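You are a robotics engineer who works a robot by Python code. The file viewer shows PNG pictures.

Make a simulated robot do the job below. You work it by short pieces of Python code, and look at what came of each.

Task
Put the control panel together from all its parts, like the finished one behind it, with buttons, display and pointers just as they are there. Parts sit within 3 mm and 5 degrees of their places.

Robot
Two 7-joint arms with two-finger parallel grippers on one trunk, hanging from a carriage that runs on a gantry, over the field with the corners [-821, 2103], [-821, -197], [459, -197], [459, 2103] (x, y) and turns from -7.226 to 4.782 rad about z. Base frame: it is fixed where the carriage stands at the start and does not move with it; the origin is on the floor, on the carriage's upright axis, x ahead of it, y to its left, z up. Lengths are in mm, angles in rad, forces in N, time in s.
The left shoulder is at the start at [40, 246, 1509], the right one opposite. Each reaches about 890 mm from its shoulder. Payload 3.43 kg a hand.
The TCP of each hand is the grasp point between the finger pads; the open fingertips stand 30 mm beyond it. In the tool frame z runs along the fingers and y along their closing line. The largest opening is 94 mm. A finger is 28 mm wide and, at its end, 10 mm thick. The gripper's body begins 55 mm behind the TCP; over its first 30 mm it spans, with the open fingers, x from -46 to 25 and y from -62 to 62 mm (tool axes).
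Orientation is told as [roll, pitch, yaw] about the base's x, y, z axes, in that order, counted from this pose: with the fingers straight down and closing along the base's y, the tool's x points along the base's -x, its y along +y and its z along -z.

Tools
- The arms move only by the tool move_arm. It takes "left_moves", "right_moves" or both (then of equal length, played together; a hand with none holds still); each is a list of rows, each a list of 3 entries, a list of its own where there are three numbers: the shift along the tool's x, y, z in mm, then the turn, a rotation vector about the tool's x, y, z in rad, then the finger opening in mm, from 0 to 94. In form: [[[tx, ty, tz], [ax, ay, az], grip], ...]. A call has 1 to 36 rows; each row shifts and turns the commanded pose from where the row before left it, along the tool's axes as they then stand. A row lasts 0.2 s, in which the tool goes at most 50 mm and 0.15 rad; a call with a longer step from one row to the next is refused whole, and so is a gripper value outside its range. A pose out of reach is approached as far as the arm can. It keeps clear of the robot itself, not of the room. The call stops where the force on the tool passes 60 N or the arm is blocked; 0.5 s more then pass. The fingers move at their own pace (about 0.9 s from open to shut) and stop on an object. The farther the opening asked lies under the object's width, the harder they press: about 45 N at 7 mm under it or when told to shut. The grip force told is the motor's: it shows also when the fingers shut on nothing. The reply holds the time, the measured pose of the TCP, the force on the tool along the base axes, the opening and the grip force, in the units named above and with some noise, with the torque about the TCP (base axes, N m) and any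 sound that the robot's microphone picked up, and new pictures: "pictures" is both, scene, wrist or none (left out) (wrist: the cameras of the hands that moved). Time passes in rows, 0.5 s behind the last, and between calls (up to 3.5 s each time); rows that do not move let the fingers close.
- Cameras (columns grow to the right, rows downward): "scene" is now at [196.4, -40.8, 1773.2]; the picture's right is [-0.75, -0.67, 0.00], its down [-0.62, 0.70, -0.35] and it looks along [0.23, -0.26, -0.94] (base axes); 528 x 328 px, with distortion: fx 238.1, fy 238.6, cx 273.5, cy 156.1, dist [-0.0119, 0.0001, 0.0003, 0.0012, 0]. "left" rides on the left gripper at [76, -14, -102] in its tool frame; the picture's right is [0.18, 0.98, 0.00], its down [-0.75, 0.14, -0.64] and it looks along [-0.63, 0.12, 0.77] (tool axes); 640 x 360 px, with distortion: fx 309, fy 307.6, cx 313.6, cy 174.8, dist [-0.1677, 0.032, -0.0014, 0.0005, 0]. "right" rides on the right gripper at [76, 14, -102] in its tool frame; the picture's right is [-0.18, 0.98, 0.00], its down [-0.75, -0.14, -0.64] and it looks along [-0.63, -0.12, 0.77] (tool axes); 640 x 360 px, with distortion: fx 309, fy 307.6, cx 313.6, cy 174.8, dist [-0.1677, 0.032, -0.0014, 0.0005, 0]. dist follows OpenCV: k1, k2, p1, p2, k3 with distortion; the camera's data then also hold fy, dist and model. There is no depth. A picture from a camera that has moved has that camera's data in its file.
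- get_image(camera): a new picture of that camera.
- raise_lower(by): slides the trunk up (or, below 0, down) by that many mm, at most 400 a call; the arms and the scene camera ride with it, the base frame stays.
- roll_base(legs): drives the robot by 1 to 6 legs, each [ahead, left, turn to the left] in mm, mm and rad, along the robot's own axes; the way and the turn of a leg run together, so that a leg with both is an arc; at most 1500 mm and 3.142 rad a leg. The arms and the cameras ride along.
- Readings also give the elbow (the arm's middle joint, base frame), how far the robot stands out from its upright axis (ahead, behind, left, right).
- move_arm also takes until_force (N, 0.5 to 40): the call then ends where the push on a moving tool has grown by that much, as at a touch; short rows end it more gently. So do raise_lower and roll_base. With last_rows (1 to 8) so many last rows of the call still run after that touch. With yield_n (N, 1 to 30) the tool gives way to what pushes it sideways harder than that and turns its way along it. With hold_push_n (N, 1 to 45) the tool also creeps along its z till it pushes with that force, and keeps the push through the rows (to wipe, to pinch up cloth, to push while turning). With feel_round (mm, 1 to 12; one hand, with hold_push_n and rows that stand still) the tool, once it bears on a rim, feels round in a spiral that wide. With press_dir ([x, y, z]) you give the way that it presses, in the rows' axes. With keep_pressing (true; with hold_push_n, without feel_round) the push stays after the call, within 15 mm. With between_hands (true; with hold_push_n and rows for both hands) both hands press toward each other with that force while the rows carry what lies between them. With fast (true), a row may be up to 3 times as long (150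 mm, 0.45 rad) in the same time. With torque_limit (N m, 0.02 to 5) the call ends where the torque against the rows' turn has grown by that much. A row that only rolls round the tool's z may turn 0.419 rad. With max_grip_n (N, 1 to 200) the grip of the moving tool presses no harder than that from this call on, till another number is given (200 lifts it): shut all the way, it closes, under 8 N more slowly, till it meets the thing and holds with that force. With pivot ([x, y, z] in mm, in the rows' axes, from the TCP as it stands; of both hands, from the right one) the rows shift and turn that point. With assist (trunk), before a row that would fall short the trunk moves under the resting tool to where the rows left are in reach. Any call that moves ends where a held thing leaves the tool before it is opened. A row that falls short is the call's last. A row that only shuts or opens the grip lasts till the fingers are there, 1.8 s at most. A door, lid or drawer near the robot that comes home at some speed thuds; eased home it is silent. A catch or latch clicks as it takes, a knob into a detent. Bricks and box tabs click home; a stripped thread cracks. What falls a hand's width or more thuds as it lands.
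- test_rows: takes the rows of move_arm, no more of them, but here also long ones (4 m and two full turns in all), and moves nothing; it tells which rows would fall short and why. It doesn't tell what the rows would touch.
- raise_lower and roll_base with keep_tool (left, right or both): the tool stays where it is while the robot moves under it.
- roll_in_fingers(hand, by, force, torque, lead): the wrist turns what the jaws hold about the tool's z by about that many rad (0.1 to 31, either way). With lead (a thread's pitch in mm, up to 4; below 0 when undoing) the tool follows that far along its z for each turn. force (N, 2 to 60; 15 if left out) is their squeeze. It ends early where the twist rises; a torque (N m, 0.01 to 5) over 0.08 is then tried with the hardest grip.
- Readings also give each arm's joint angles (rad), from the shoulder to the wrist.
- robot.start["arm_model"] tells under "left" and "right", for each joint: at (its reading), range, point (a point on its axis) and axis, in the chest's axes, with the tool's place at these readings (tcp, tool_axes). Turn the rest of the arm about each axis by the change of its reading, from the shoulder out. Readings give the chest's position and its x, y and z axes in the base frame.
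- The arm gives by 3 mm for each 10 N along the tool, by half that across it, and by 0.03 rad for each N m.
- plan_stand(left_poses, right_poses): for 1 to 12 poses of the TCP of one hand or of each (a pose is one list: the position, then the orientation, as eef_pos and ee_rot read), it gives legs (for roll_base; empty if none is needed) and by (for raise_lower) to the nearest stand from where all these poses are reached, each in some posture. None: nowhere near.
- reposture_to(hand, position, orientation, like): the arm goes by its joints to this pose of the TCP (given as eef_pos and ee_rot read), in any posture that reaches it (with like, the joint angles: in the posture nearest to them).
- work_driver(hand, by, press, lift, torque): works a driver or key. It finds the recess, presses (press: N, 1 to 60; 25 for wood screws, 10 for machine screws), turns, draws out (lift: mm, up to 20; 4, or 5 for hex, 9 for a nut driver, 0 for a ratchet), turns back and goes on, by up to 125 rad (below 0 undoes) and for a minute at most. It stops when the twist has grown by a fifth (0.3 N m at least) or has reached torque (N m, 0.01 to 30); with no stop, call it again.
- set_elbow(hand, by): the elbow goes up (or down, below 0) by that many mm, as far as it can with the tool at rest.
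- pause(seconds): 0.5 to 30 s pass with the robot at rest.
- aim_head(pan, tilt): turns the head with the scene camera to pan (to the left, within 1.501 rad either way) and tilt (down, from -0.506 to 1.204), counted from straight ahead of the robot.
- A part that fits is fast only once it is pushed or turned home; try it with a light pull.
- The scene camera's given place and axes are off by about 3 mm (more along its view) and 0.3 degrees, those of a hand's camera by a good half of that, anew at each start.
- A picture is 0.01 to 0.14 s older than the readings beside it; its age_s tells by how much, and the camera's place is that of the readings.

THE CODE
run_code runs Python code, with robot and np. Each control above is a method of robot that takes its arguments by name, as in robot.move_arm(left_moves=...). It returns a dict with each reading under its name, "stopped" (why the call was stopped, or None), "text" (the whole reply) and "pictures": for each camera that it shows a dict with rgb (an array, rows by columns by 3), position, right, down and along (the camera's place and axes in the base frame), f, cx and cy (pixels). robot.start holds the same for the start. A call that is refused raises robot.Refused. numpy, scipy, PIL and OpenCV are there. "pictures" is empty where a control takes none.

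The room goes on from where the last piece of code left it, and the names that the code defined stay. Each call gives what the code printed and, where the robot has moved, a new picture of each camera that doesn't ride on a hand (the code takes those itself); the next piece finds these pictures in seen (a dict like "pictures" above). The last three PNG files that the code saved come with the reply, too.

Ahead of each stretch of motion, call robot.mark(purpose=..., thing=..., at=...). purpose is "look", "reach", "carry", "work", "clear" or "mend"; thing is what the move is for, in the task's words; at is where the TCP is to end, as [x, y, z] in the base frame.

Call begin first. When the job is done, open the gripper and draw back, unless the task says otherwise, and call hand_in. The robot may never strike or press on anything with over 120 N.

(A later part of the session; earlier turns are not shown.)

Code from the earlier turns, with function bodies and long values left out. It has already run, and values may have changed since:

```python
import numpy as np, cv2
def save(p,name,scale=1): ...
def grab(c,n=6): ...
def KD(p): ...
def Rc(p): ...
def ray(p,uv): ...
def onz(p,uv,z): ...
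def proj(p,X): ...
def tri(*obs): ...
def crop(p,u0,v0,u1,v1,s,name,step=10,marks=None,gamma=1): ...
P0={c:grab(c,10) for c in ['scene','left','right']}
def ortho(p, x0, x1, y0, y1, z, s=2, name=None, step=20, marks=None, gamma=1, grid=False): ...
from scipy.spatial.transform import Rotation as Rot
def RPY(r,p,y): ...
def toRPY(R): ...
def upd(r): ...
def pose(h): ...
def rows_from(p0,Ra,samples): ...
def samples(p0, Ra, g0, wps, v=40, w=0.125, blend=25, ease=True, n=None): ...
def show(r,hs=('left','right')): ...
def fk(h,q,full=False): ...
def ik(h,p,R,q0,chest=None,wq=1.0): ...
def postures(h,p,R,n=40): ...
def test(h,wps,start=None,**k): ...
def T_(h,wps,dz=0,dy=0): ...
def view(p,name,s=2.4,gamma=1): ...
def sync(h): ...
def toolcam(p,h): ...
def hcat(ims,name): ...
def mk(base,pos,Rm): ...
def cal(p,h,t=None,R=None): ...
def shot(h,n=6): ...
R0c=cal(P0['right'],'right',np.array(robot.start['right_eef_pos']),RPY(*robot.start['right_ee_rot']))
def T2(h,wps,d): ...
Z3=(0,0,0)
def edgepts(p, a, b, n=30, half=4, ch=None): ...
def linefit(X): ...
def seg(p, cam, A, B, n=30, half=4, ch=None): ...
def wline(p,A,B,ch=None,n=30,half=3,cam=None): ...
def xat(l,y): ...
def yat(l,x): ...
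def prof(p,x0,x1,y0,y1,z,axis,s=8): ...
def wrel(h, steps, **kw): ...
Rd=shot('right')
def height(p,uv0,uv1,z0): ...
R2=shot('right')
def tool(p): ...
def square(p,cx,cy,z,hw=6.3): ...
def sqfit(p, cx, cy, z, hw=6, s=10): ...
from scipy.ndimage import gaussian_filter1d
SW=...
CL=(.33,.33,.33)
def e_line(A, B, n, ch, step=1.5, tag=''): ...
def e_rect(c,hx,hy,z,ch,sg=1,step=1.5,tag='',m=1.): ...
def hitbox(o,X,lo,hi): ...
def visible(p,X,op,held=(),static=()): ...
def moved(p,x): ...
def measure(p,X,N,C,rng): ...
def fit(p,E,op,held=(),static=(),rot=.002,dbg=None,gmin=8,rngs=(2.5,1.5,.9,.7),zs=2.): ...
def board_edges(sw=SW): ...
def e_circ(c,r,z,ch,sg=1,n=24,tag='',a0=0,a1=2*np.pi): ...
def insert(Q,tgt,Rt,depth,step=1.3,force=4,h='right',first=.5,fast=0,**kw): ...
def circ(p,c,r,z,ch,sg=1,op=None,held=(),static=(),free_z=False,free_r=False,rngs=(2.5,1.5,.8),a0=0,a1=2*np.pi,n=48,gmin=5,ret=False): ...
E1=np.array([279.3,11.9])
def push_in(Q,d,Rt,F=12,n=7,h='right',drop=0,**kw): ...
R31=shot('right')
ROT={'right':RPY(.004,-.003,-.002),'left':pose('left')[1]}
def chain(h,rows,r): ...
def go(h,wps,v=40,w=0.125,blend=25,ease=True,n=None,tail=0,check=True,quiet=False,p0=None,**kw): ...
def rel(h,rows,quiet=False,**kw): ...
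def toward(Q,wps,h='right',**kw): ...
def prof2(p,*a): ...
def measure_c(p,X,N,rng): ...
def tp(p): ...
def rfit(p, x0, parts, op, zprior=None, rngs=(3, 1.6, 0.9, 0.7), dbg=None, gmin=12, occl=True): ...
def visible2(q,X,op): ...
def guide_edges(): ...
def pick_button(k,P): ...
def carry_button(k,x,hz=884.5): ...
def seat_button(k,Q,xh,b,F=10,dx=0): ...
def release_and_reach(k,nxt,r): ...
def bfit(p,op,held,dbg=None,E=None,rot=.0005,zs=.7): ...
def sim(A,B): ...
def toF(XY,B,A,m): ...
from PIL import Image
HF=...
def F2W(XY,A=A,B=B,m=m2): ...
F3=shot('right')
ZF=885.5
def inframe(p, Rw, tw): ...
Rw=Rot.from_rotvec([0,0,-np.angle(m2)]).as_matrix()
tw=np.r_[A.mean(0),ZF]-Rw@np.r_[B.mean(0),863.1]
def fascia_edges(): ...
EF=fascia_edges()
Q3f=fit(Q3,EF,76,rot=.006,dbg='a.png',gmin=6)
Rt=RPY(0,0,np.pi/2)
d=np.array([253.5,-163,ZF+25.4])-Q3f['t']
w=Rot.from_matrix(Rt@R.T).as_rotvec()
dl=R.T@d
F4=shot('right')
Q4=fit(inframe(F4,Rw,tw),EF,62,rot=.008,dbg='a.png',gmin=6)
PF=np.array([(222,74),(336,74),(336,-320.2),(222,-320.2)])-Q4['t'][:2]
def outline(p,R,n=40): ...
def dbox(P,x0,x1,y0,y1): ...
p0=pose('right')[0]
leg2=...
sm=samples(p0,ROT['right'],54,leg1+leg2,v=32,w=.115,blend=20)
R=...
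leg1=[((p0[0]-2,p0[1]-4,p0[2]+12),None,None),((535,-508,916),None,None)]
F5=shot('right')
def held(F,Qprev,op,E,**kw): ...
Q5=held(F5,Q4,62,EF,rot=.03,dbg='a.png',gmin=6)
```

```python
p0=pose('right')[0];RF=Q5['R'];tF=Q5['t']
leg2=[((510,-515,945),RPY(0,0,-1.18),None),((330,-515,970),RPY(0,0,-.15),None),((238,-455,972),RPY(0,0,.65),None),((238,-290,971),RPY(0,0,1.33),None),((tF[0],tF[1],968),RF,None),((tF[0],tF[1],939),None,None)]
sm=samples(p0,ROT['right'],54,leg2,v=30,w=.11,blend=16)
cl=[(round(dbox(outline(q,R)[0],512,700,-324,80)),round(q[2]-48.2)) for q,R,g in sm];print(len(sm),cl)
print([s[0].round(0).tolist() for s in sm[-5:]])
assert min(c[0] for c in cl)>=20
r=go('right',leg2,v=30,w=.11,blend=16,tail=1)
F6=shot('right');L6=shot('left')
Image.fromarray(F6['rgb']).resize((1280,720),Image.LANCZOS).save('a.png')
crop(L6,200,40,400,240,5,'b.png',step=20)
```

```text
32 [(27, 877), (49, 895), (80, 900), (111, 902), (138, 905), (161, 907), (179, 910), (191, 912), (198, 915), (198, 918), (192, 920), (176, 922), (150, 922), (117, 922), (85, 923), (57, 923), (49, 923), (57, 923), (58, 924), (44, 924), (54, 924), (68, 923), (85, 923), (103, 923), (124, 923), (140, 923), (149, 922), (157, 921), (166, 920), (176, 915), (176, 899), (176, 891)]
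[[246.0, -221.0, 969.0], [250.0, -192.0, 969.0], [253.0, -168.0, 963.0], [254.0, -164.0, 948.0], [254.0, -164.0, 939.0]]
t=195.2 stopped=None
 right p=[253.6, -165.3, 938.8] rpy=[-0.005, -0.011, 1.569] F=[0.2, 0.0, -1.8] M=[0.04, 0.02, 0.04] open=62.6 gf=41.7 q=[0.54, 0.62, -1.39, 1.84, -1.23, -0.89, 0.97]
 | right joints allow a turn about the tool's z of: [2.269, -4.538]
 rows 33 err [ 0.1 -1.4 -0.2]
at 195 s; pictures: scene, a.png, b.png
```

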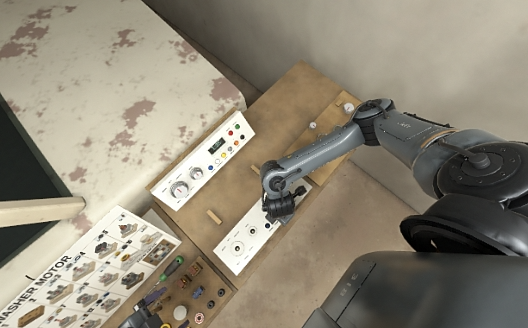

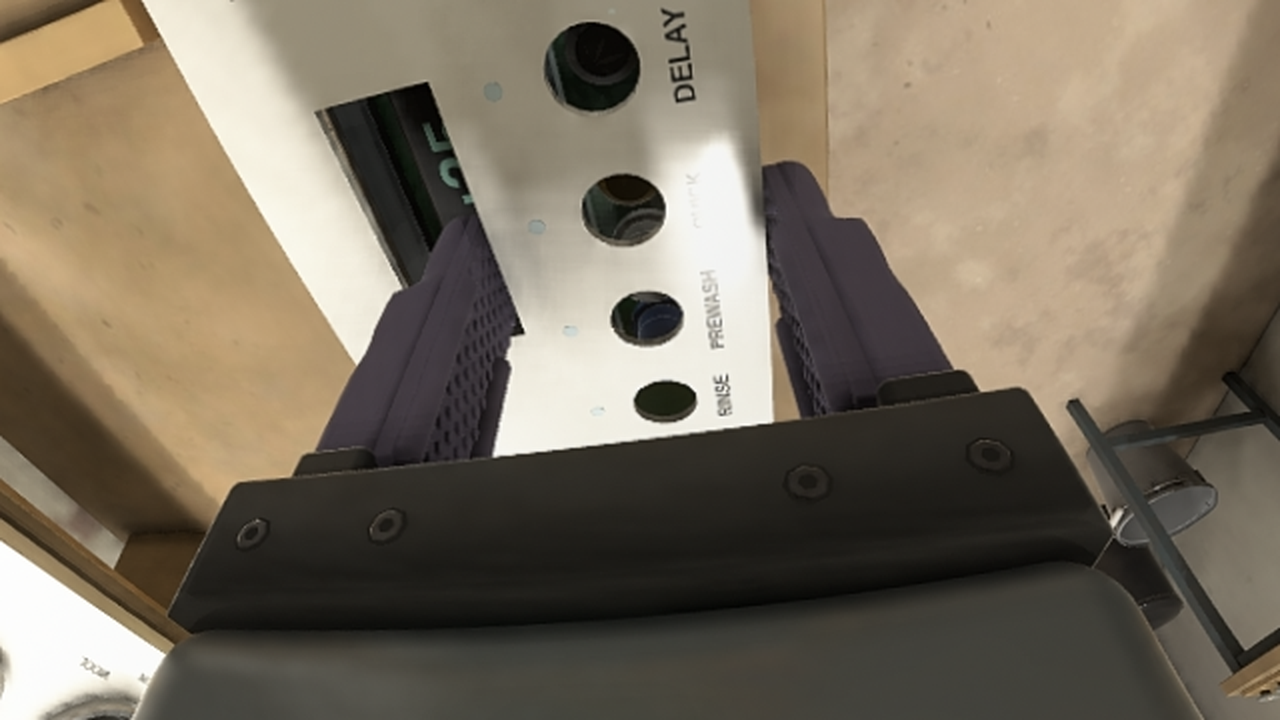

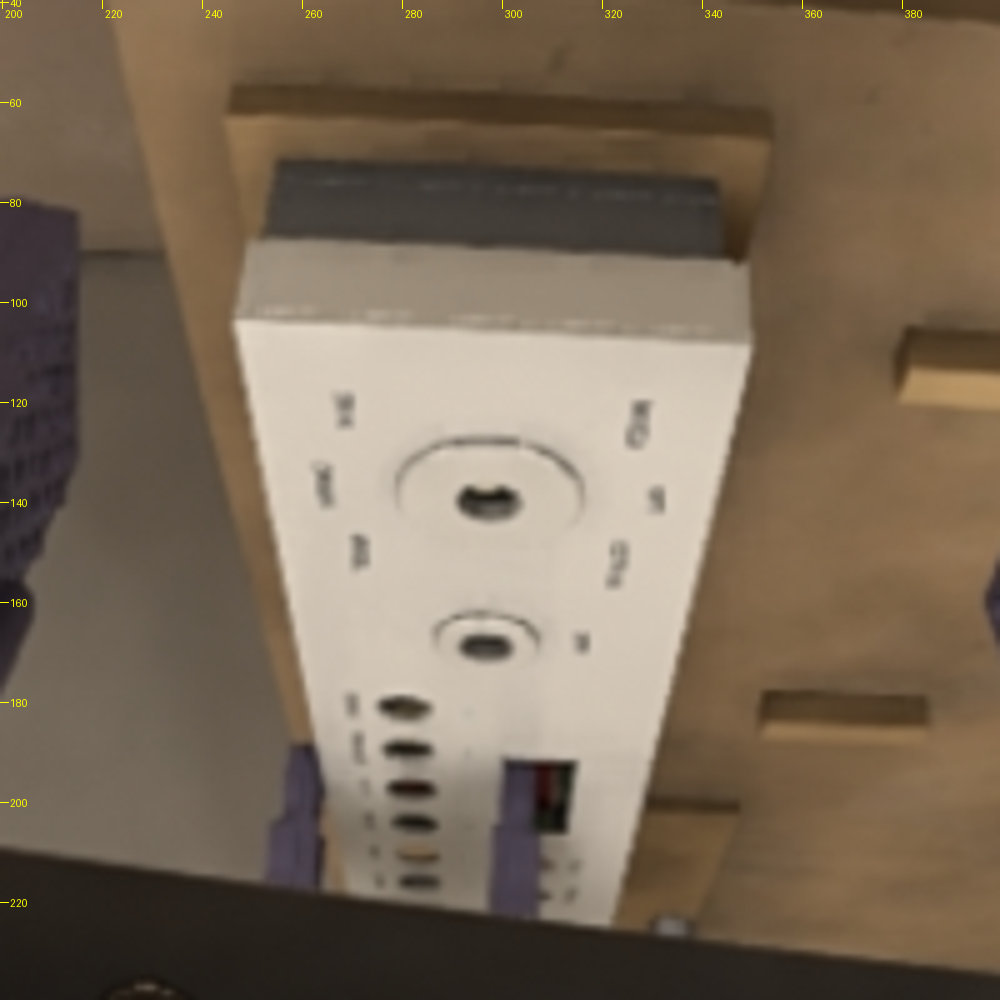

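```python
Q6=held(F6,Q5,62,EF,rot=.03,gmin=6)
print('in-hand change',Rot.from_matrix(Q6['R']@Q5['R'].T).as_rotvec().round(4))
print('read',F6['t'],'rot err to level',Rot.from_matrix(Q6['R']@F6['R'].T).as_rotvec().round(4))
def Fw(X,P=F6,Q=Q6): return (np.array(X,float)-Q['t'])@Q['R']@P['R'].T+P['t']
cor=[(222,74,ZF),(336,74,ZF),(222,74,ZF-23.5),(336,74,ZF-23.5),(279.2,11.9,ZF),(279.1,-62.8,ZF),(222,-320,ZF),(336,-320,ZF)]
print(Fw(cor).round(1))
t=np.linspace(0,2*np.pi,16,endpoint=False)
mk=np.concatenate([np.c_[SW[k][0]+8.2*np.cos(t),SW[k][1]+8.2*np.sin(t),892+0*t] for k in ['blue','white','yellow','grey']])
crop(F6,260,0,360,180,6,'a.png',step=20,marks=proj(F6,mk),gamma=.45)
crop(L6,235,55,365,185,8,'b.png',step=20,marks=proj(L6,np.r_[Fw(cor),[[227.4,69,880.8],[330.2,69,880.8],[227.4,69,852],[330.2,69,852],[*E1[:2],905]]]))
```

```text
fit dt [-0.1  -1.39  1.34] dr [ 0.0455 -0.0023 -0.0001] n 235 med 0.16 TCP [ 253.44 -165.24  911.52]
in-hand change [ 0.0455 -0.0023 -0.0001]
read [ 253.6 -165.3  938.8] rot err to level [0.0385 0.0036 0.0002]
[[ 222.3   72.8  903.5]
 [ 336.3   72.7  903.9]
 [ 222.4   71.9  880. ]
 [ 336.4   71.8  880.4]
 [ 279.5   10.7  906.1]
 [ 279.4  -63.9  908.9]
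 [ 222.2 -320.9  918.6]
 [ 336.2 -321.   919.1]]
at 195 s; pictures: a.png, b.png
```

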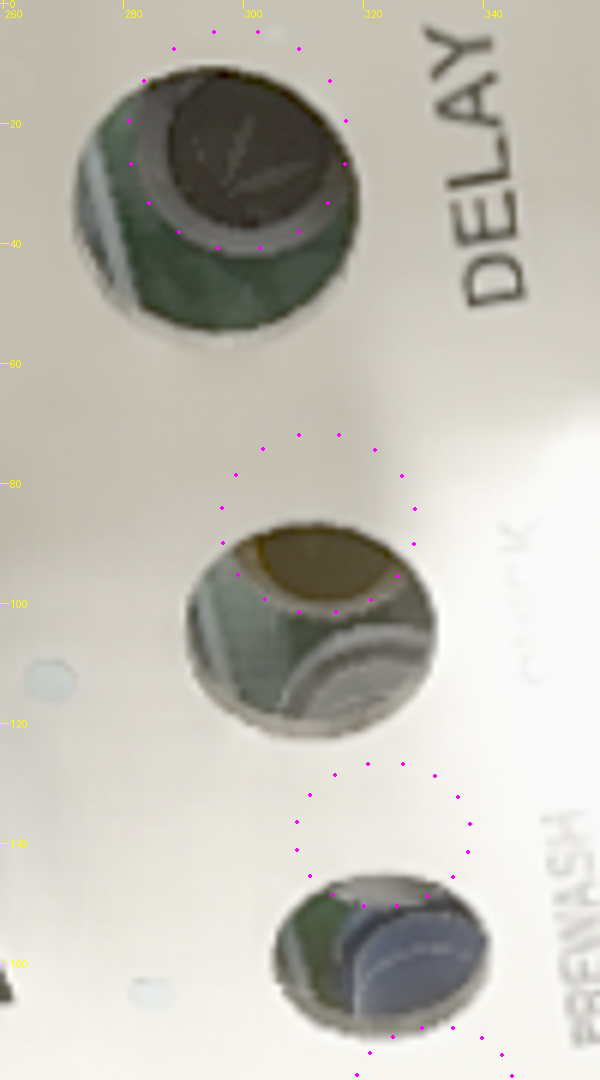

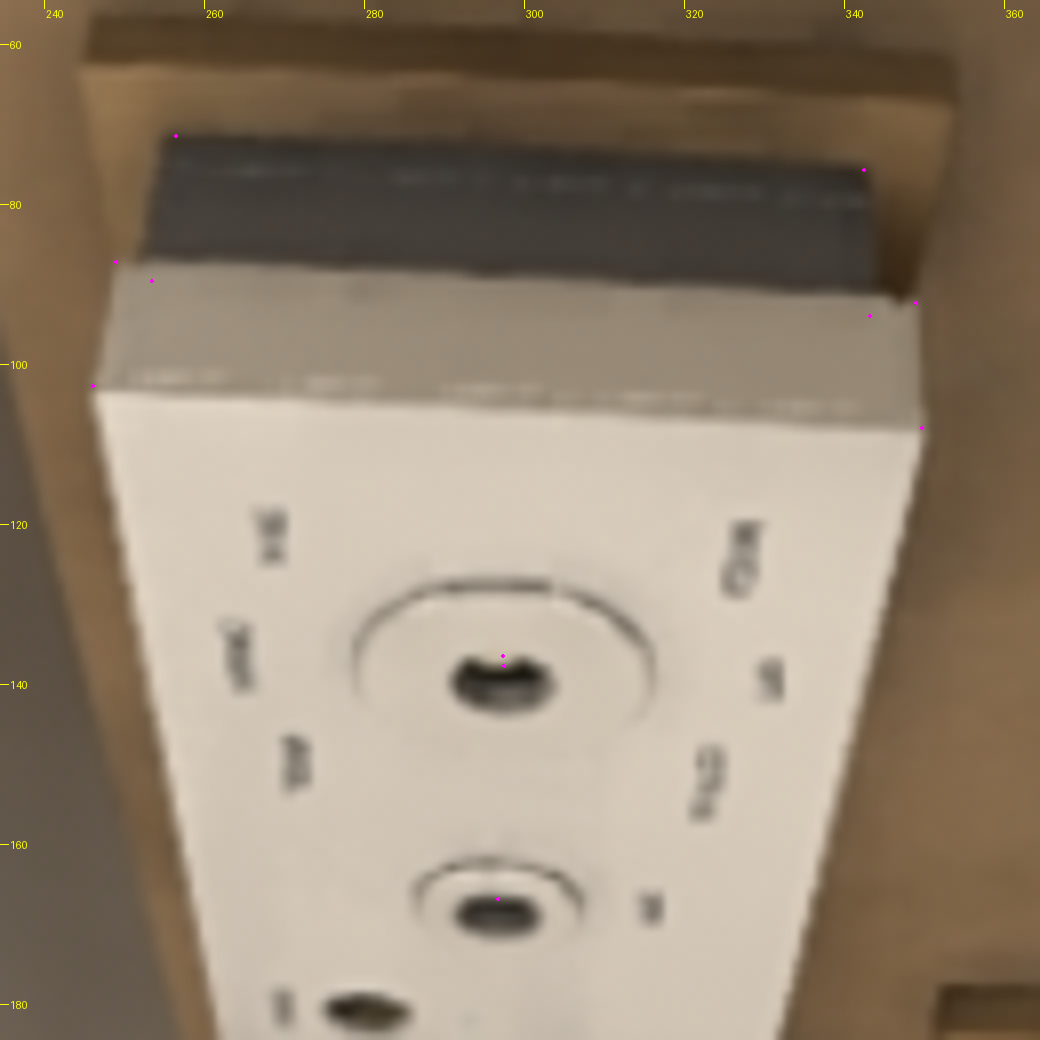

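```python
def thru(p,X,Q,rmax=8.2):
    # is X seen through one of the fascia's button holes?
    c=(p['position']-p['t'])@p['R']@Q['R'].T+Q['t'];Xf=(X-p['t'])@p['R']@Q['R'].T+Q['t'];ok=np.ones(len(X),bool)
    for z in (ZF,ZF-2.5):
        Y=c+(Xf-c)*((z-c[2])/(Xf[:,2]-c[2]))[:,None]
        ok&=np.min([np.linalg.norm(Y[:,:2]-HF[k],axis=1) for k in HF],0)<rmax
    return ok
for k,rr,z,ch,sg in [('grey',8.2,891.5,(1,0,1),1),('grey',6.3,893.3,CL,-1),('yellow',8.2,891.5,(1.5,0,-.5),1),('white',8.2,891.5,(1,0,1),1)]:
    E=e_circ(SW[k],rr,z,ch,sg=sg,n=72);X=np.array([e[0] for e in E]);N=np.array([e[1] for e in E]);C=np.array([e[2] for e in E])
    ok=thru(F6,X,Q6);d,g=measure(F6,X[ok],N[ok],C[ok],1.2);kk=g>2
    a=np.degrees(np.arctan2(X[ok][:,1]-SW[k][1],X[ok][:,0]-SW[k][0]))
    s=np.linalg.lstsq(N[ok][kk][:,:2],d[kk],rcond=None)[0]
    print(k,rr,'shift',s.round(2),'n',kk.sum(),[(int(x),round(float(y),1)) for x,y in zip(a[kk][::2],d[kk][::2])])
# left camera: side edges of housing and fascia
for nm,P0_,P1_ in [('housing',(200,69,868),(360,69,868)),('fascia skirt',(200,72.3,892),(360,72.3,892)),('fascia top',(200,40,905),(360,40,905))]:
    xs=np.arange(210,350,.1);X=np.c_[xs,np.full_like(xs,P0_[1]),np.full_like(xs,P0_[2])]
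    v=0
    for dz in(-3,0,3):
        uv=proj(L6,X+([0,0,dz] if nm!='fascia top' else [0,dz*3,0])).astype(np.float32);im=cv2.remap(L6['rgb'].astype(np.float32),uv[None,:,0],uv[None,:,1],cv2.INTER_CUBIC)[0]
        v=v+(im[:,0] if nm=='housing' else im[:,2])
    g=gaussian_filter1d(v,6,order=1);sg=-1 if nm=='housing' else 1
    a=xs[:300][np.argmax(sg*g[:300])];b=xs[-300:][np.argmin(sg*g[-300:])];print(nm,round(a,1),round(b,1),'mid',round((a+b)/2,2),'w',round(b-a,1))
print(r['text'][-700:])
```

```text
grey 8.2 shift [-0.29  0.65] n 35 [(2, 0.2), (12, 0.2), (22, 0.0), (32, 0.0), (42, -0.1), (52, -0.3), (62, -0.3), (72, -0.5), (82, -0.5), (92, -0.7), (102, -0.7), (112, -0.9), (122, -1.0), (132, -1.1), (142, -0.9), (-22, -0.5), (-12, 0.7), (-2, 0.3)]
grey 6.3 shift [-0.79  0.07] n 41 [(2, -0.9), (12, -0.8), (22, -0.7), (32, -0.5), (42, -0.5), (52, -0.3), (62, -0.2), (72, -0.1), (82, 0.1), (92, 0.2), (102, 0.2), (112, 0.3), (122, 0.4), (132, 0.5), (142, 0.7), (152, 0.7), (-52, 1.2), (-32, -1.0), (-22, -1.0), (-12, -1.0), (-2, -0.9)]
yellow 8.2 shift [-0.58  0.89] n 23 [(17, 1.3), (32, -0.3), (42, -0.4), (52, -0.5), (62, -0.6), (72, -0.4), (82, -0.8), (92, -0.9), (102, -0.9), (112, -0.9), (122, -1.1), (132, -1.1)]
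white 8.2 shift [-0.56  0.57] n 12 [(52, -0.3), (62, -0.1), (72, -0.4), (82, -0.5), (92, -0.4), (102, -0.8)]
housing 225.0 338.2 mid 281.6 w 113.2
fascia skirt 222.6 336.5 mid 279.55 w 113.9
fascia top 222.3 337.2 mid 279.75 w 114.9
, 2.136, -0.771, -0.136, 0.487]
left_elbow: [136.7, 528.3, 1441.5]
right_eef_pos: [253.6, -165.3, 938.8]
right_ee_rot: [-0.005, -0.011, 1.569]
right_ft_force: [0.2, 0.0, -1.8]
right_moment: [0.04, 0.02, 0.04]
right_opening: 62.6
right_grasp_force: 41.7
right_joint angles: [0.539, 0.618, -1.389, 1.838, -1.232, -0.89, 0.97]
right_elbow: [196.3, -449.0, 1260.6]
right joints allow a turn about the tool's z of: [2.269, -4.538]
trunk travel left (down, up): [-661.0, 120.0]
robot x, y, heading: [1.8, -37.6, 0.004]
stands out: [370.0, 94.0, 639.0, 488.0]
chest position: [-0.3, -35.7, 1506.6]
chest axes: [[1.0, 0.0, -0.0001], [0.0, 1.0, 0.0002], [0.0001, -0.0002, 1.0]]
head pan, tilt: [-0.843, 1.216]
at 195 s; pictures: none, as the robot has not moved
```

```python
R=F6['R'];w=Rot.from_matrix(Q6['R']@R.T).as_rotvec();w[0]+=.002
d=np.array([-.65,.5,0])
steps=[(d*.5+[0,0,-1.5],w*.35,54),(d*.5+[0,0,-2.5],w*.35,54),((0,0,-3),w*.3,54)]+[((0,0,-2),Z3,54)]*4
r=wrel('right',steps,until_force=5)
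F7=shot('right');L7=shot('left')
Q7=held(F7,Q6,62,EF,rot=.03,gmin=6)
print('read',F7['t'],'rot err to level',Rot.from_matrix(Q7['R']@F7['R'].T).as_rotvec().round(4))
print(Fw(cor,F7,Q7).round(1))
crop(F7,200,0,440,220,4,'a.png',step=20,gamma=.6)
crop(L7,235,55,365,225,6,'b.png',step=20,marks=proj(L7,Fw(cor,F7,Q7)))
```

```text
t=197.1 stopped=None
 right p=[253.3, -164.0, 922.9] rpy=[0.006, -0.042, 1.568] F=[-0.4, 0.4, -2.0] M=[-0.11, 0.05, 0.03] open=62.6 gf=41.6 q=[0.52, 0.64, -1.4, 1.8, -1.12, -0.86, 0.86]
 | right joints allow a turn about the tool's z of: [5.411, -4.363]
fit dt [ 0.04 -0.01  0.07] dr [0.0005 0.001  0.0003] n 236 med 0.18 TCP [ 253.48 -165.25  911.59]
read [ 253.3 -164.   922.9] rot err to level [ 0.0081 -0.0063  0.0011]
[[ 221.9   75.1  895.1]
 [ 335.9   74.9  894.4]
 [ 221.8   74.9  871.6]
 [ 335.8   74.7  870.9]
 [ 279.    12.9  895.2]
 [ 278.9  -61.8  895.8]
 [ 221.5 -318.9  898.3]
 [ 335.5 -319.1  897.5]]
at 197 s; pictures: scene, a.png, b.png
```

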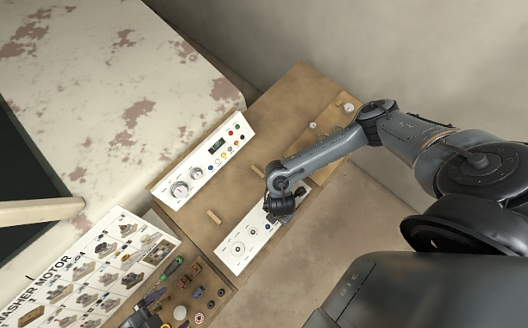

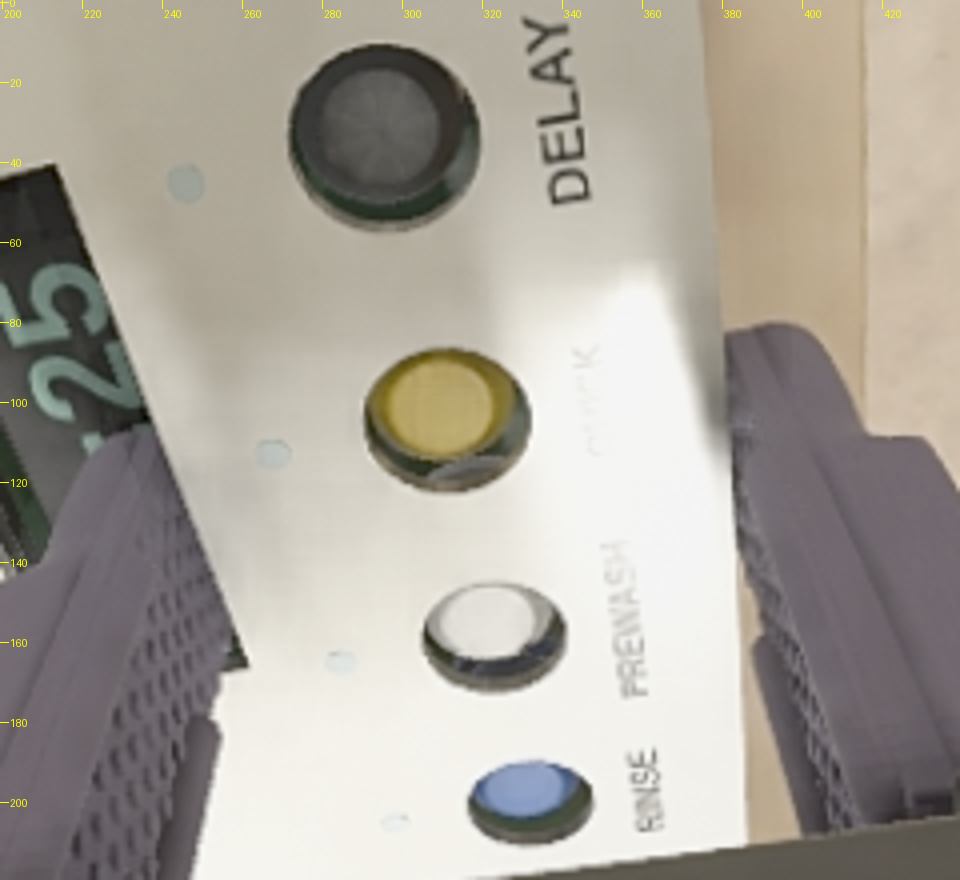

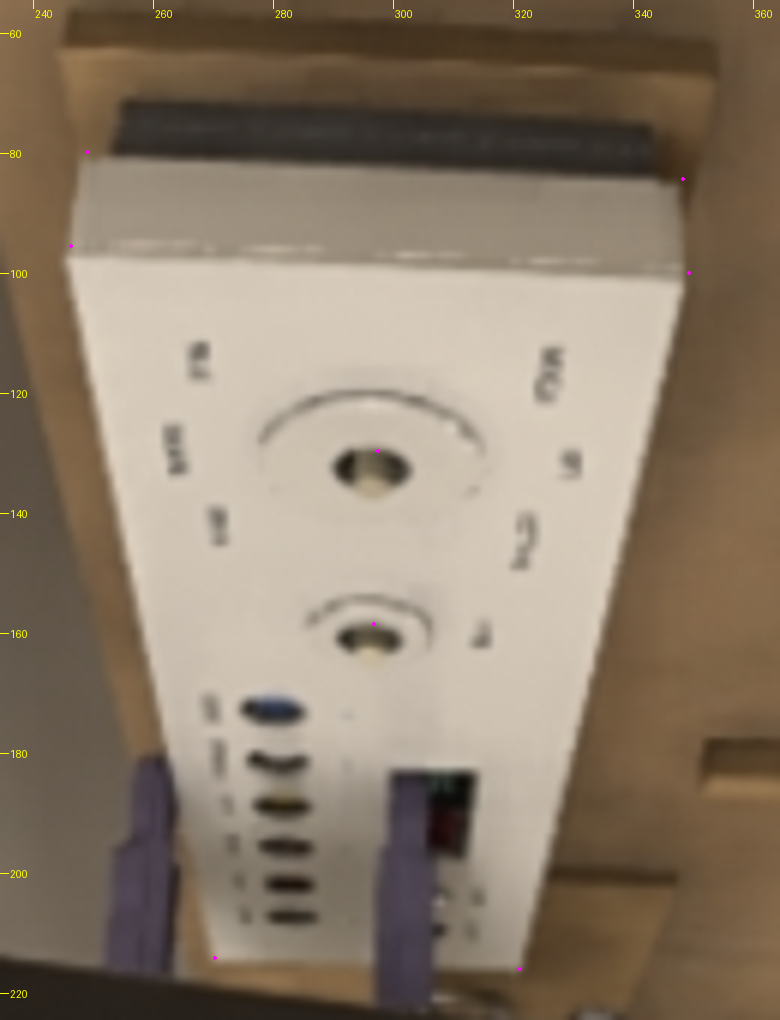

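```python
for k,ch,sg in [('grey',CL,1),('yellow',CL,1),('white',CL,1),('blue',CL,1)]:
    x=circ(F7,SW[k],6.2,893.4,ch,sg=sg,free_r=True,rngs=(1.5,1,.7),gmin=3)
    hx=Fw([(*HF[k],ZF)],F7,Q7)[0]
    print(k,'button-hole',(x[:2]-hx[:2]).round(2),hx.round(1))
```

```text
circ [ 252.99 -205.73  893.4     5.69] n 48 med 0.09
grey button-hole [ 0.43 -0.17] [ 252.6 -205.6  897.1]
circ [ 253.27 -173.5   893.4     5.83] n 45 med 0.03
yellow button-hole [0.67 0.06] [ 252.6 -173.6  896.9]
circ [ 253.46 -141.33  893.4     6.01] n 46 med 0.12
white button-hole [0.83 0.23] [ 252.6 -141.6  896.6]
circ [ 253.55 -109.55  893.4     5.69] n 37 med 0.11
blue button-hole [0.88 0.02] [ 252.7 -109.6  896.4]
at 197 s; pictures: none, as the robot has not moved
```

```python
w=Rot.from_matrix(Q7['R']@F7['R'].T).as_rotvec()*[.8,.8,0]
steps=[((.55,0,-1.5),w,54)]+[((0,0,-2),Z3,54)]*3+[((0,0,-1.3),Z3,54)]*6
r=wrel('right',steps,until_force=7)
print(r['text'][:300])
F8=shot('right');L8=shot('left')
Q8=held(F8,Q7,62,EF,rot=.03,gmin=6)
print('read',F8['t'],'rot err to level',Rot.from_matrix(Q8['R']@F8['R'].T).as_rotvec().round(4))
print(Fw(cor,F8,Q8).round(1))
crop(F8,140,0,440,220,4,'a.png',step=20,gamma=.6)
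crop(L8,235,55,365,225,6,'b.png',step=20,marks=proj(L8,Fw(cor,F8,Q8)))
```

```text
t=199.5 stopped=stopped in row 9 (right hand): the force on the tool changed by as much as was asked; the commanded pose now lies on the row's line, as far along as the tool got
 right p=[252.7, -165.5, 912.3] rpy=[-0.002, -0.053, 1.57] F=[2.2, -0.4, -4.5] M=[0.03, 0.83, 0.03] open=62.6 gf=42.1 q=[0.51, 0.64, -1.41, 1.78, -1.04, -0.86, 0.79]
 | right joints allow a turn about the tool's z of: [5.236, -4.363]
 | heard: snap
 | stopped in row 9 (right hand): the force on the tool changed by as much as was asked; the commanded pose now lies on the row's line, as far along as the tool got
time: 199.5
left_eef_pos: [290.7, 229.5, 1059.1]
left_ee_rot: [0.057, -0.413, -1.709]
left_ft_force: [0.6, 0.1, -0.3]
left_moment: [-0.02, -0.03, 0.0]
left_opening: 94.1
left_grasp_force: 0.0
left_joint angles: [0.977, 1.319, -1.674, 2.136, -0.773, -0.136, 0.487]
left_elbow: [136.7, 528.3, 1441.5]
r
fit dt [-0.01 -0.06 -0.16] dr [ 0.004  -0.0015  0.0002] n 242 med 0.19 TCP [ 253.47 -165.3   911.43]
read [ 252.7 -165.5  912.3] rot err to level [ 0.0011  0.0002 -0.0003]
[[ 221.2   73.8  886.1]
 [ 335.2   73.8  886.1]
 [ 221.2   73.7  862.6]
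 [ 335.2   73.8  862.6]
 [ 278.4   11.7  886.2]
 [ 278.3  -63.   886.3]
 [ 221.3 -320.2  886.5]
 [ 335.3 -320.2  886.6]]
at 199 s; pictures: scene, a.png, b.png
```

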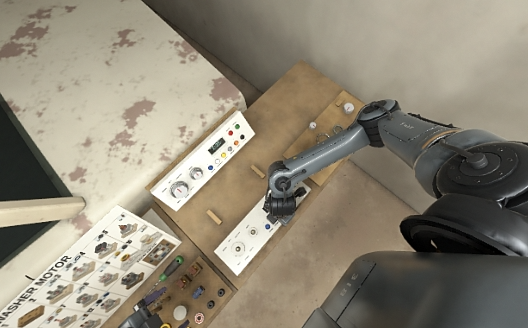

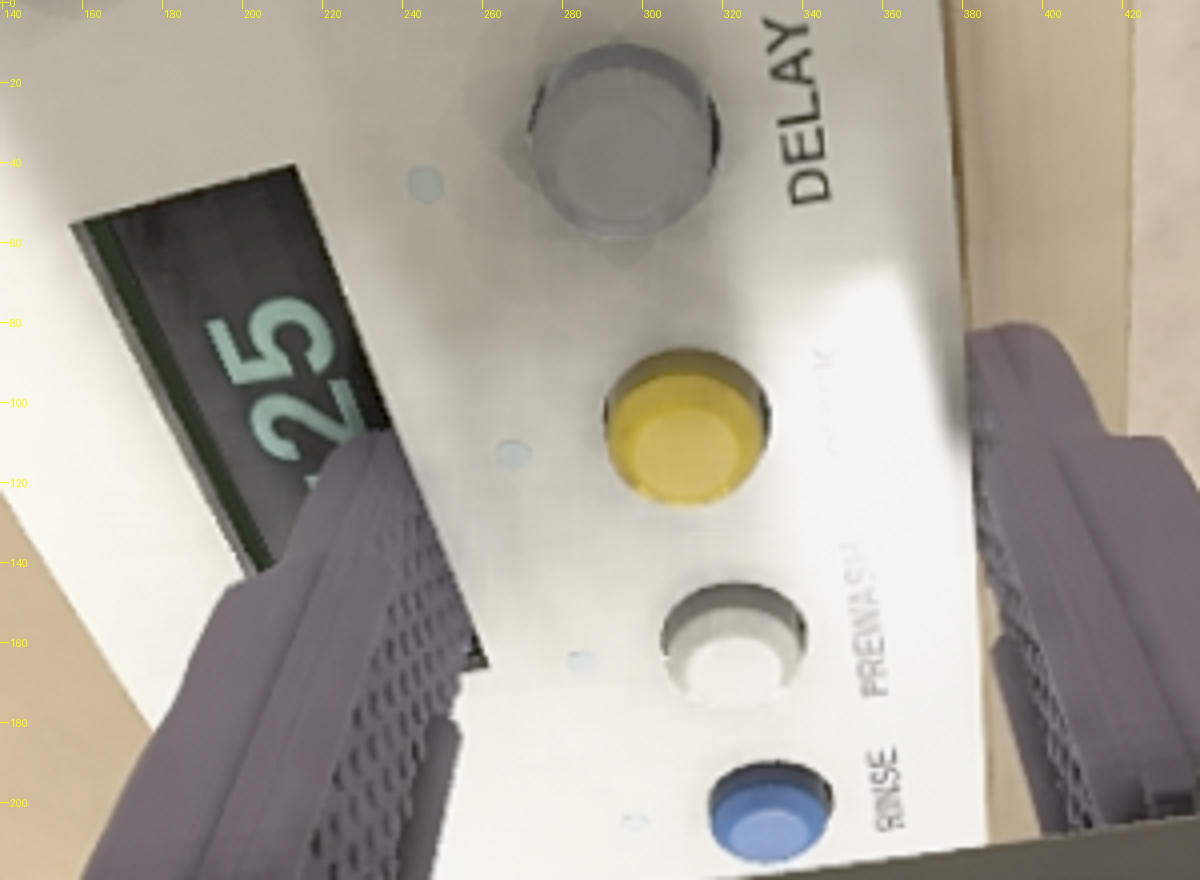

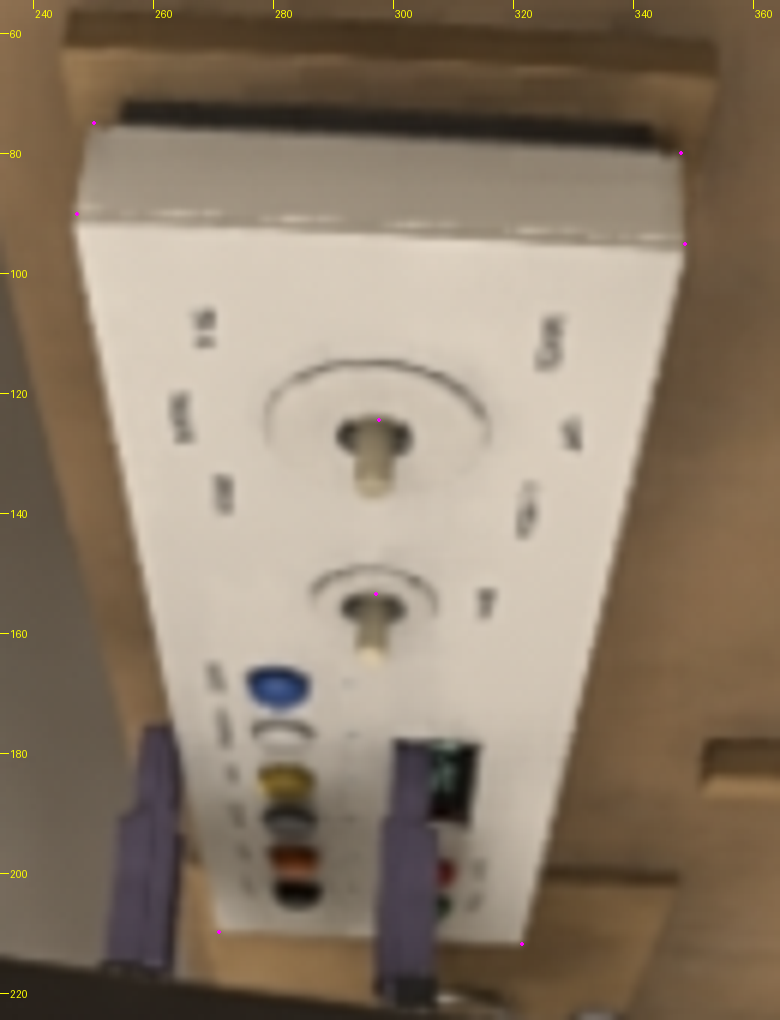

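```python
robot.mark(purpose='work',thing='fascia',at=[252.7,-165.5,913])
r=wrel('right',[((0,0,.8),Z3,54),((0,0,.8),Z3,54),(Z3,Z3,54),(Z3,Z3,54)])
print(r['text'][:200])
F9=shot('right');Q9=held(F9,Q8,62,EF,rot=.03,gmin=6);print(Fw(cor,F9,Q9).round(1))
L9=shot('left');print('left pic diff',np.abs(L9['rgb'][70:170,245:350].astype(float)-L8['rgb'][70:170,245:350]).mean())
```

```text
t=200.3 stopped=None
 right p=[252.6, -165.5, 912.7] rpy=[-0.004, -0.053, 1.57] F=[0.1, -0.3, -9.8] M=[0.1, -1.1, 0.04] open=62.8 gf=41.7 q=[0.51, 0.64, -1.41, 1.78, -1.04, -0.86, 0.79]
 | right joints allow a turn about the tool's z of: [5.236, -4.363]
time: 200.3
left_eef_pos: [290.7, 229.7, 1059.2]
left_ee_rot: [0.057, -0.413, -1.709]
left_ft_force: [-0.4, 0.0, -0.3]
left_mean force: [0.14, 0.2, 0.37]
left_moment: [0.02, 0.01, -0.01]
left_opening:
fit dt [0.   0.03 0.33] dr [-0.0001 -0.0001 -0.0001] n 244 med 0.17 TCP [ 253.47 -165.28  911.76]
[[ 221.1   73.7  886.1]
 [ 335.1   73.8  886.4]
 [ 221.2   73.7  862.6]
 [ 335.2   73.8  862.9]
 [ 278.3   11.7  886.3]
 [ 278.3  -63.   886.4]
 [ 221.2 -320.3  886.5]
 [ 335.2 -320.2  886.8]]
left pic diff 3.7315555555555555
at 200 s; pictures: scene
```

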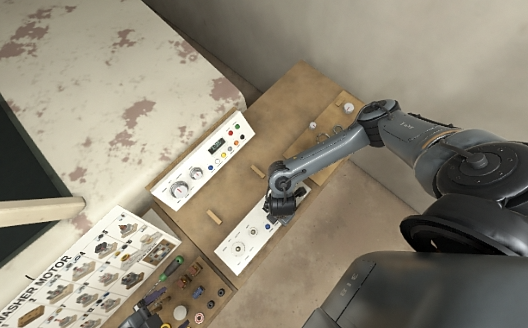

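```python
names=[k for k,v in list(globals().items()) if isinstance(v,dict) and 'rgb' in v and 'position' in v]
for k in names:
    p=globals()[k];uv=proj(p,[(308,-582,853)])[0]
    if 0<uv[0]<p['rgb'].shape[1] and 0<uv[1]<p['rgb'].shape[0]:
        print(k,np.round(p['position']),uv.round(0),round(np.linalg.norm(p['position']-[308,-582,853])))
```

```text
S [ 196.  -41. 1773.] [338. 126.] 1073
Rr [  91. -612. 1251.] [362. 108.] 454
S1 [ 196.  -41. 1773.] [338. 126.] 1073
R0c [  94. -613. 1247.] [363. 107.] 449
L6 [ 286.  340. 1120.] [306. 229.] 960
L7 [ 286.  340. 1120.] [306. 229.] 960
L8 [ 286.  340. 1120.] [306. 229.] 960
L9 [ 286.  340. 1120.] [306. 229.] 960
S2 [ 196.  -76. 1774.] [333. 131.] 1056
La [219. -15. 998.] [ 51. 327.] 593
Lb [ 219.  -15. 1001.] [ 51. 327.] 593
Lc [219. -16. 999.] [ 53. 327.] 591
Ld [ 286.  340. 1120.] [306. 229.] 960
S3 [ 196.  -77. 1774.] [333. 132.] 1057
Rd [  94. -648. 1248.] [388. 104.] 454
R1 [ 241. -361. 1047.] [174. 199.] 301
Le [ 286.  340. 1120.] [306. 229.] 960
R2 [ 281. -388.  991.] [119. 205.] 240
R3 [ 279. -388.  980.] [114. 218.] 234
Lf [ 286.  340. 1119.] [306. 229.] 960
Lg [ 286.  340. 1120.] [305. 229.] 960
R31 [ 155. -513. 1004.] [259. 213.] 226
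Lq [ 286.  340. 1120.] [306. 229.] 960
Qx [ 180. -257. 1023.] [ 11. 204.] 388
Qy [ 181. -258. 1024.] [ 12. 205.] 388
Q_ [ 181. -258. 1024.] [ 12. 205.] 388
Qm [ 180. -259. 1026.] [ 15. 205.] 388
Lh [ 286.  340. 1120.] [305. 229.] 960
S4 [ 196.  -77. 1772.] [333. 132.] 1054
S5 [ 196.  -77. 1772.] [333. 132.] 1054
F3 [ 550. -406. 1002.] [ 19. 207.] 334
F4 [ 547. -406.  987.] [ 10. 220.] 326
F5 [ 530. -434. 1015.] [ 29. 174.] 312
at 200 s; pictures: none, as the robot has not moved
```

```python
ims=[ortho(p,255,375,-650,-490,853,5,f'o{i}.png',step=20,gamma=1) for i,p in enumerate([R0c,Rd,R31,R2])]
ims=[np.array(Image.open(f'o{i}.png')) for i in range(4)]
Image.fromarray(np.vstack([np.hstack(ims[:2]),np.hstack(ims[2:])])).save('a.png')
crop(F3,0,110,130,270,7,'b.png',step=20)
print(P0.keys() if isinstance(P0,dict) else type(P0))
Image.fromarray(P0['left']['rgb']).resize((1600,900),Image.LANCZOS).save('c.png')
```

```text
dict_keys(['scene', 'left', 'right'])
at 200 s; pictures: a.png, b.png, c.png
```

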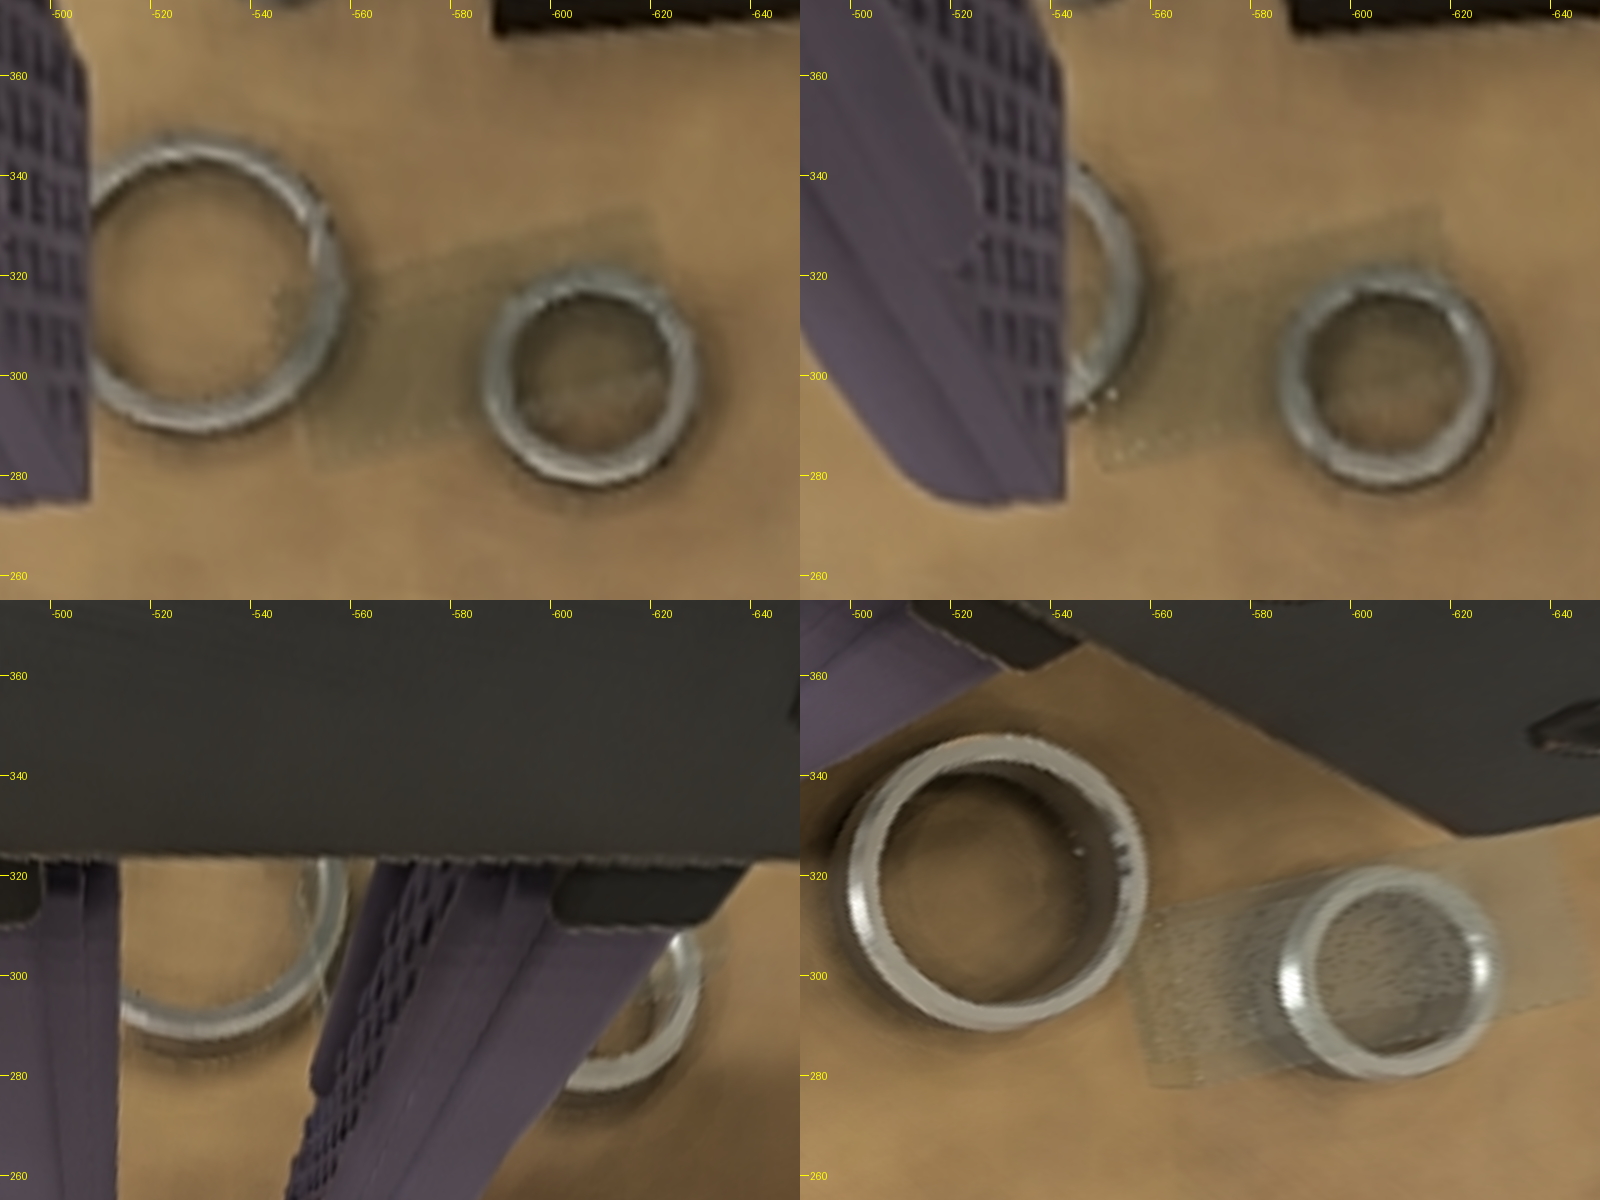

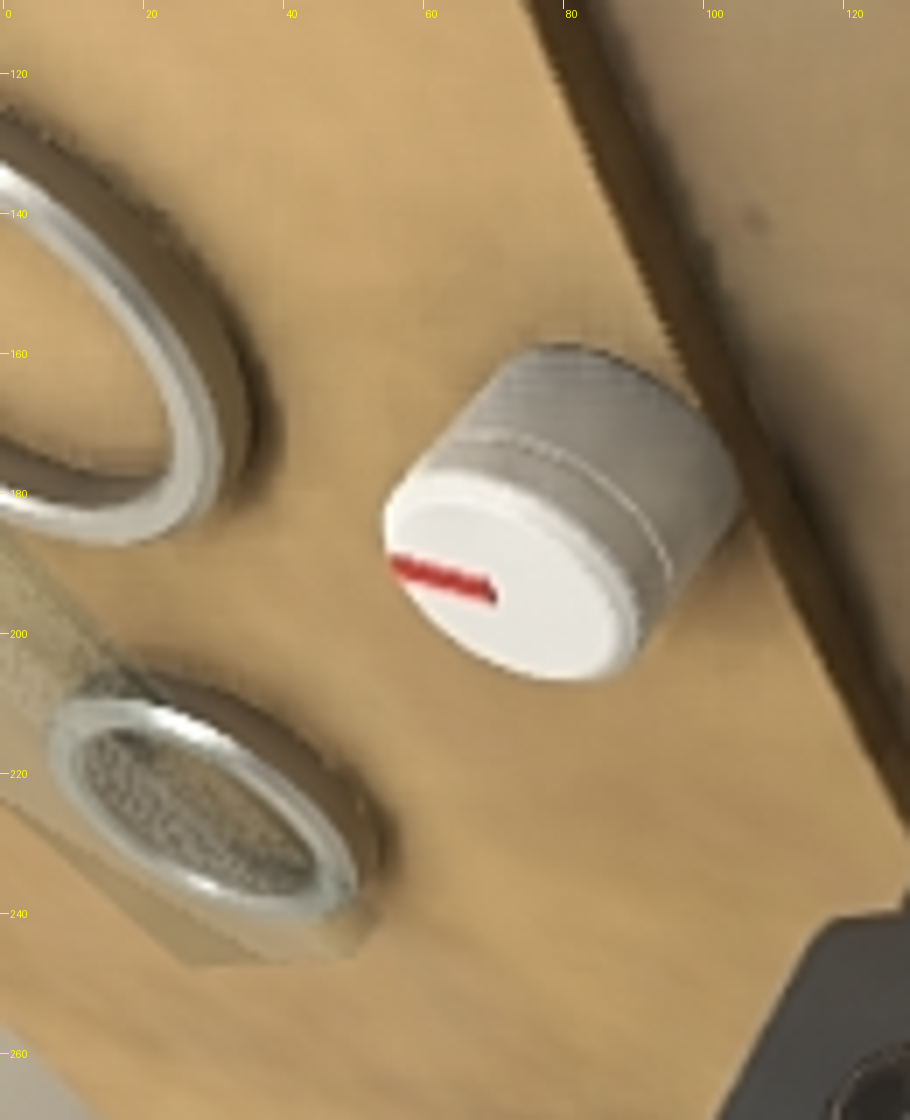

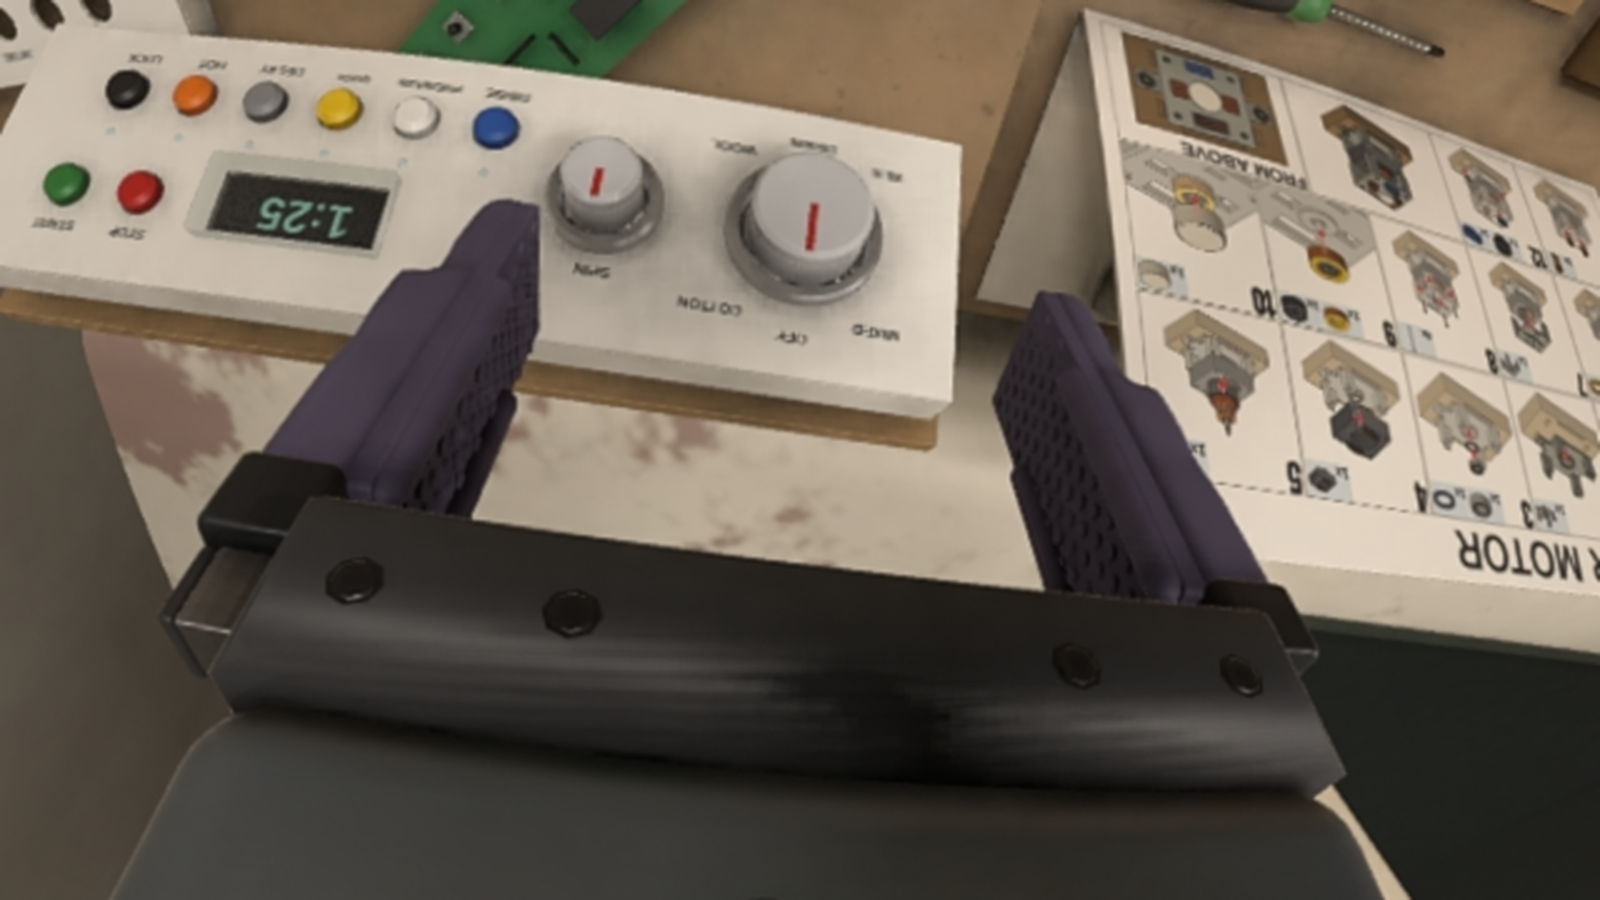

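```python
robot.mark(purpose='clear',thing='fascia',at=[253,-166,950])
p0=pose('right')[0]
r=wrel('right',[((0,0,-1),Z3,72),(Z3,Z3,72)],quiet=True)
show(r,('right',))
robot.mark(purpose='reach',thing='lens',at=[302,-585,889])
r=go('right',[((p0[0],p0[1],930),None,72),((258,-185,962),RPY(0,0,1.6),72),((302,-570,950),RPY(0,0,1.83),56),((302,-585,920),None,None)],v=38,blend=14,tail=1)
G1=shot('right');LA=shot('left')
Image.fromarray(G1['rgb']).resize((1600,900),Image.LANCZOS).save('a.png')
crop(LA,235,55,365,225,6,'b.png',step=20)
```

```text
t=201.4 stopped=None
 right p=[253.9, -163.7, 913.9] rpy=[-0.001, -0.053, 1.571] F=[0.9, -0.3, -0.5] M=[0.03, 0.02, -0.01] open=71.8 gf=0.1 q=[0.51, 0.64, -1.41, 1.78, -1.05, -0.86, 0.8]
 | right joints allow a turn about the tool's z of: [5.236, -4.363]
t=204.7 stopped=None
 right p=[302.7, -586.5, 919.2] rpy=[-0.003, -0.006, 1.832] F=[0.3, 0.2, -0.8] M=[0.0, -0.02, 0.02] open=56.3 gf=0.1 q=[0.52, 1.26, -1.34, 1.38, -0.74, -0.12, -0.24]
 | right joints allow a turn about the tool's z of: [6.283, -2.793]
 rows 16 err [ 0.7 -1.5 -0.8]
at 205 s; pictures: scene, a.png, b.png
```

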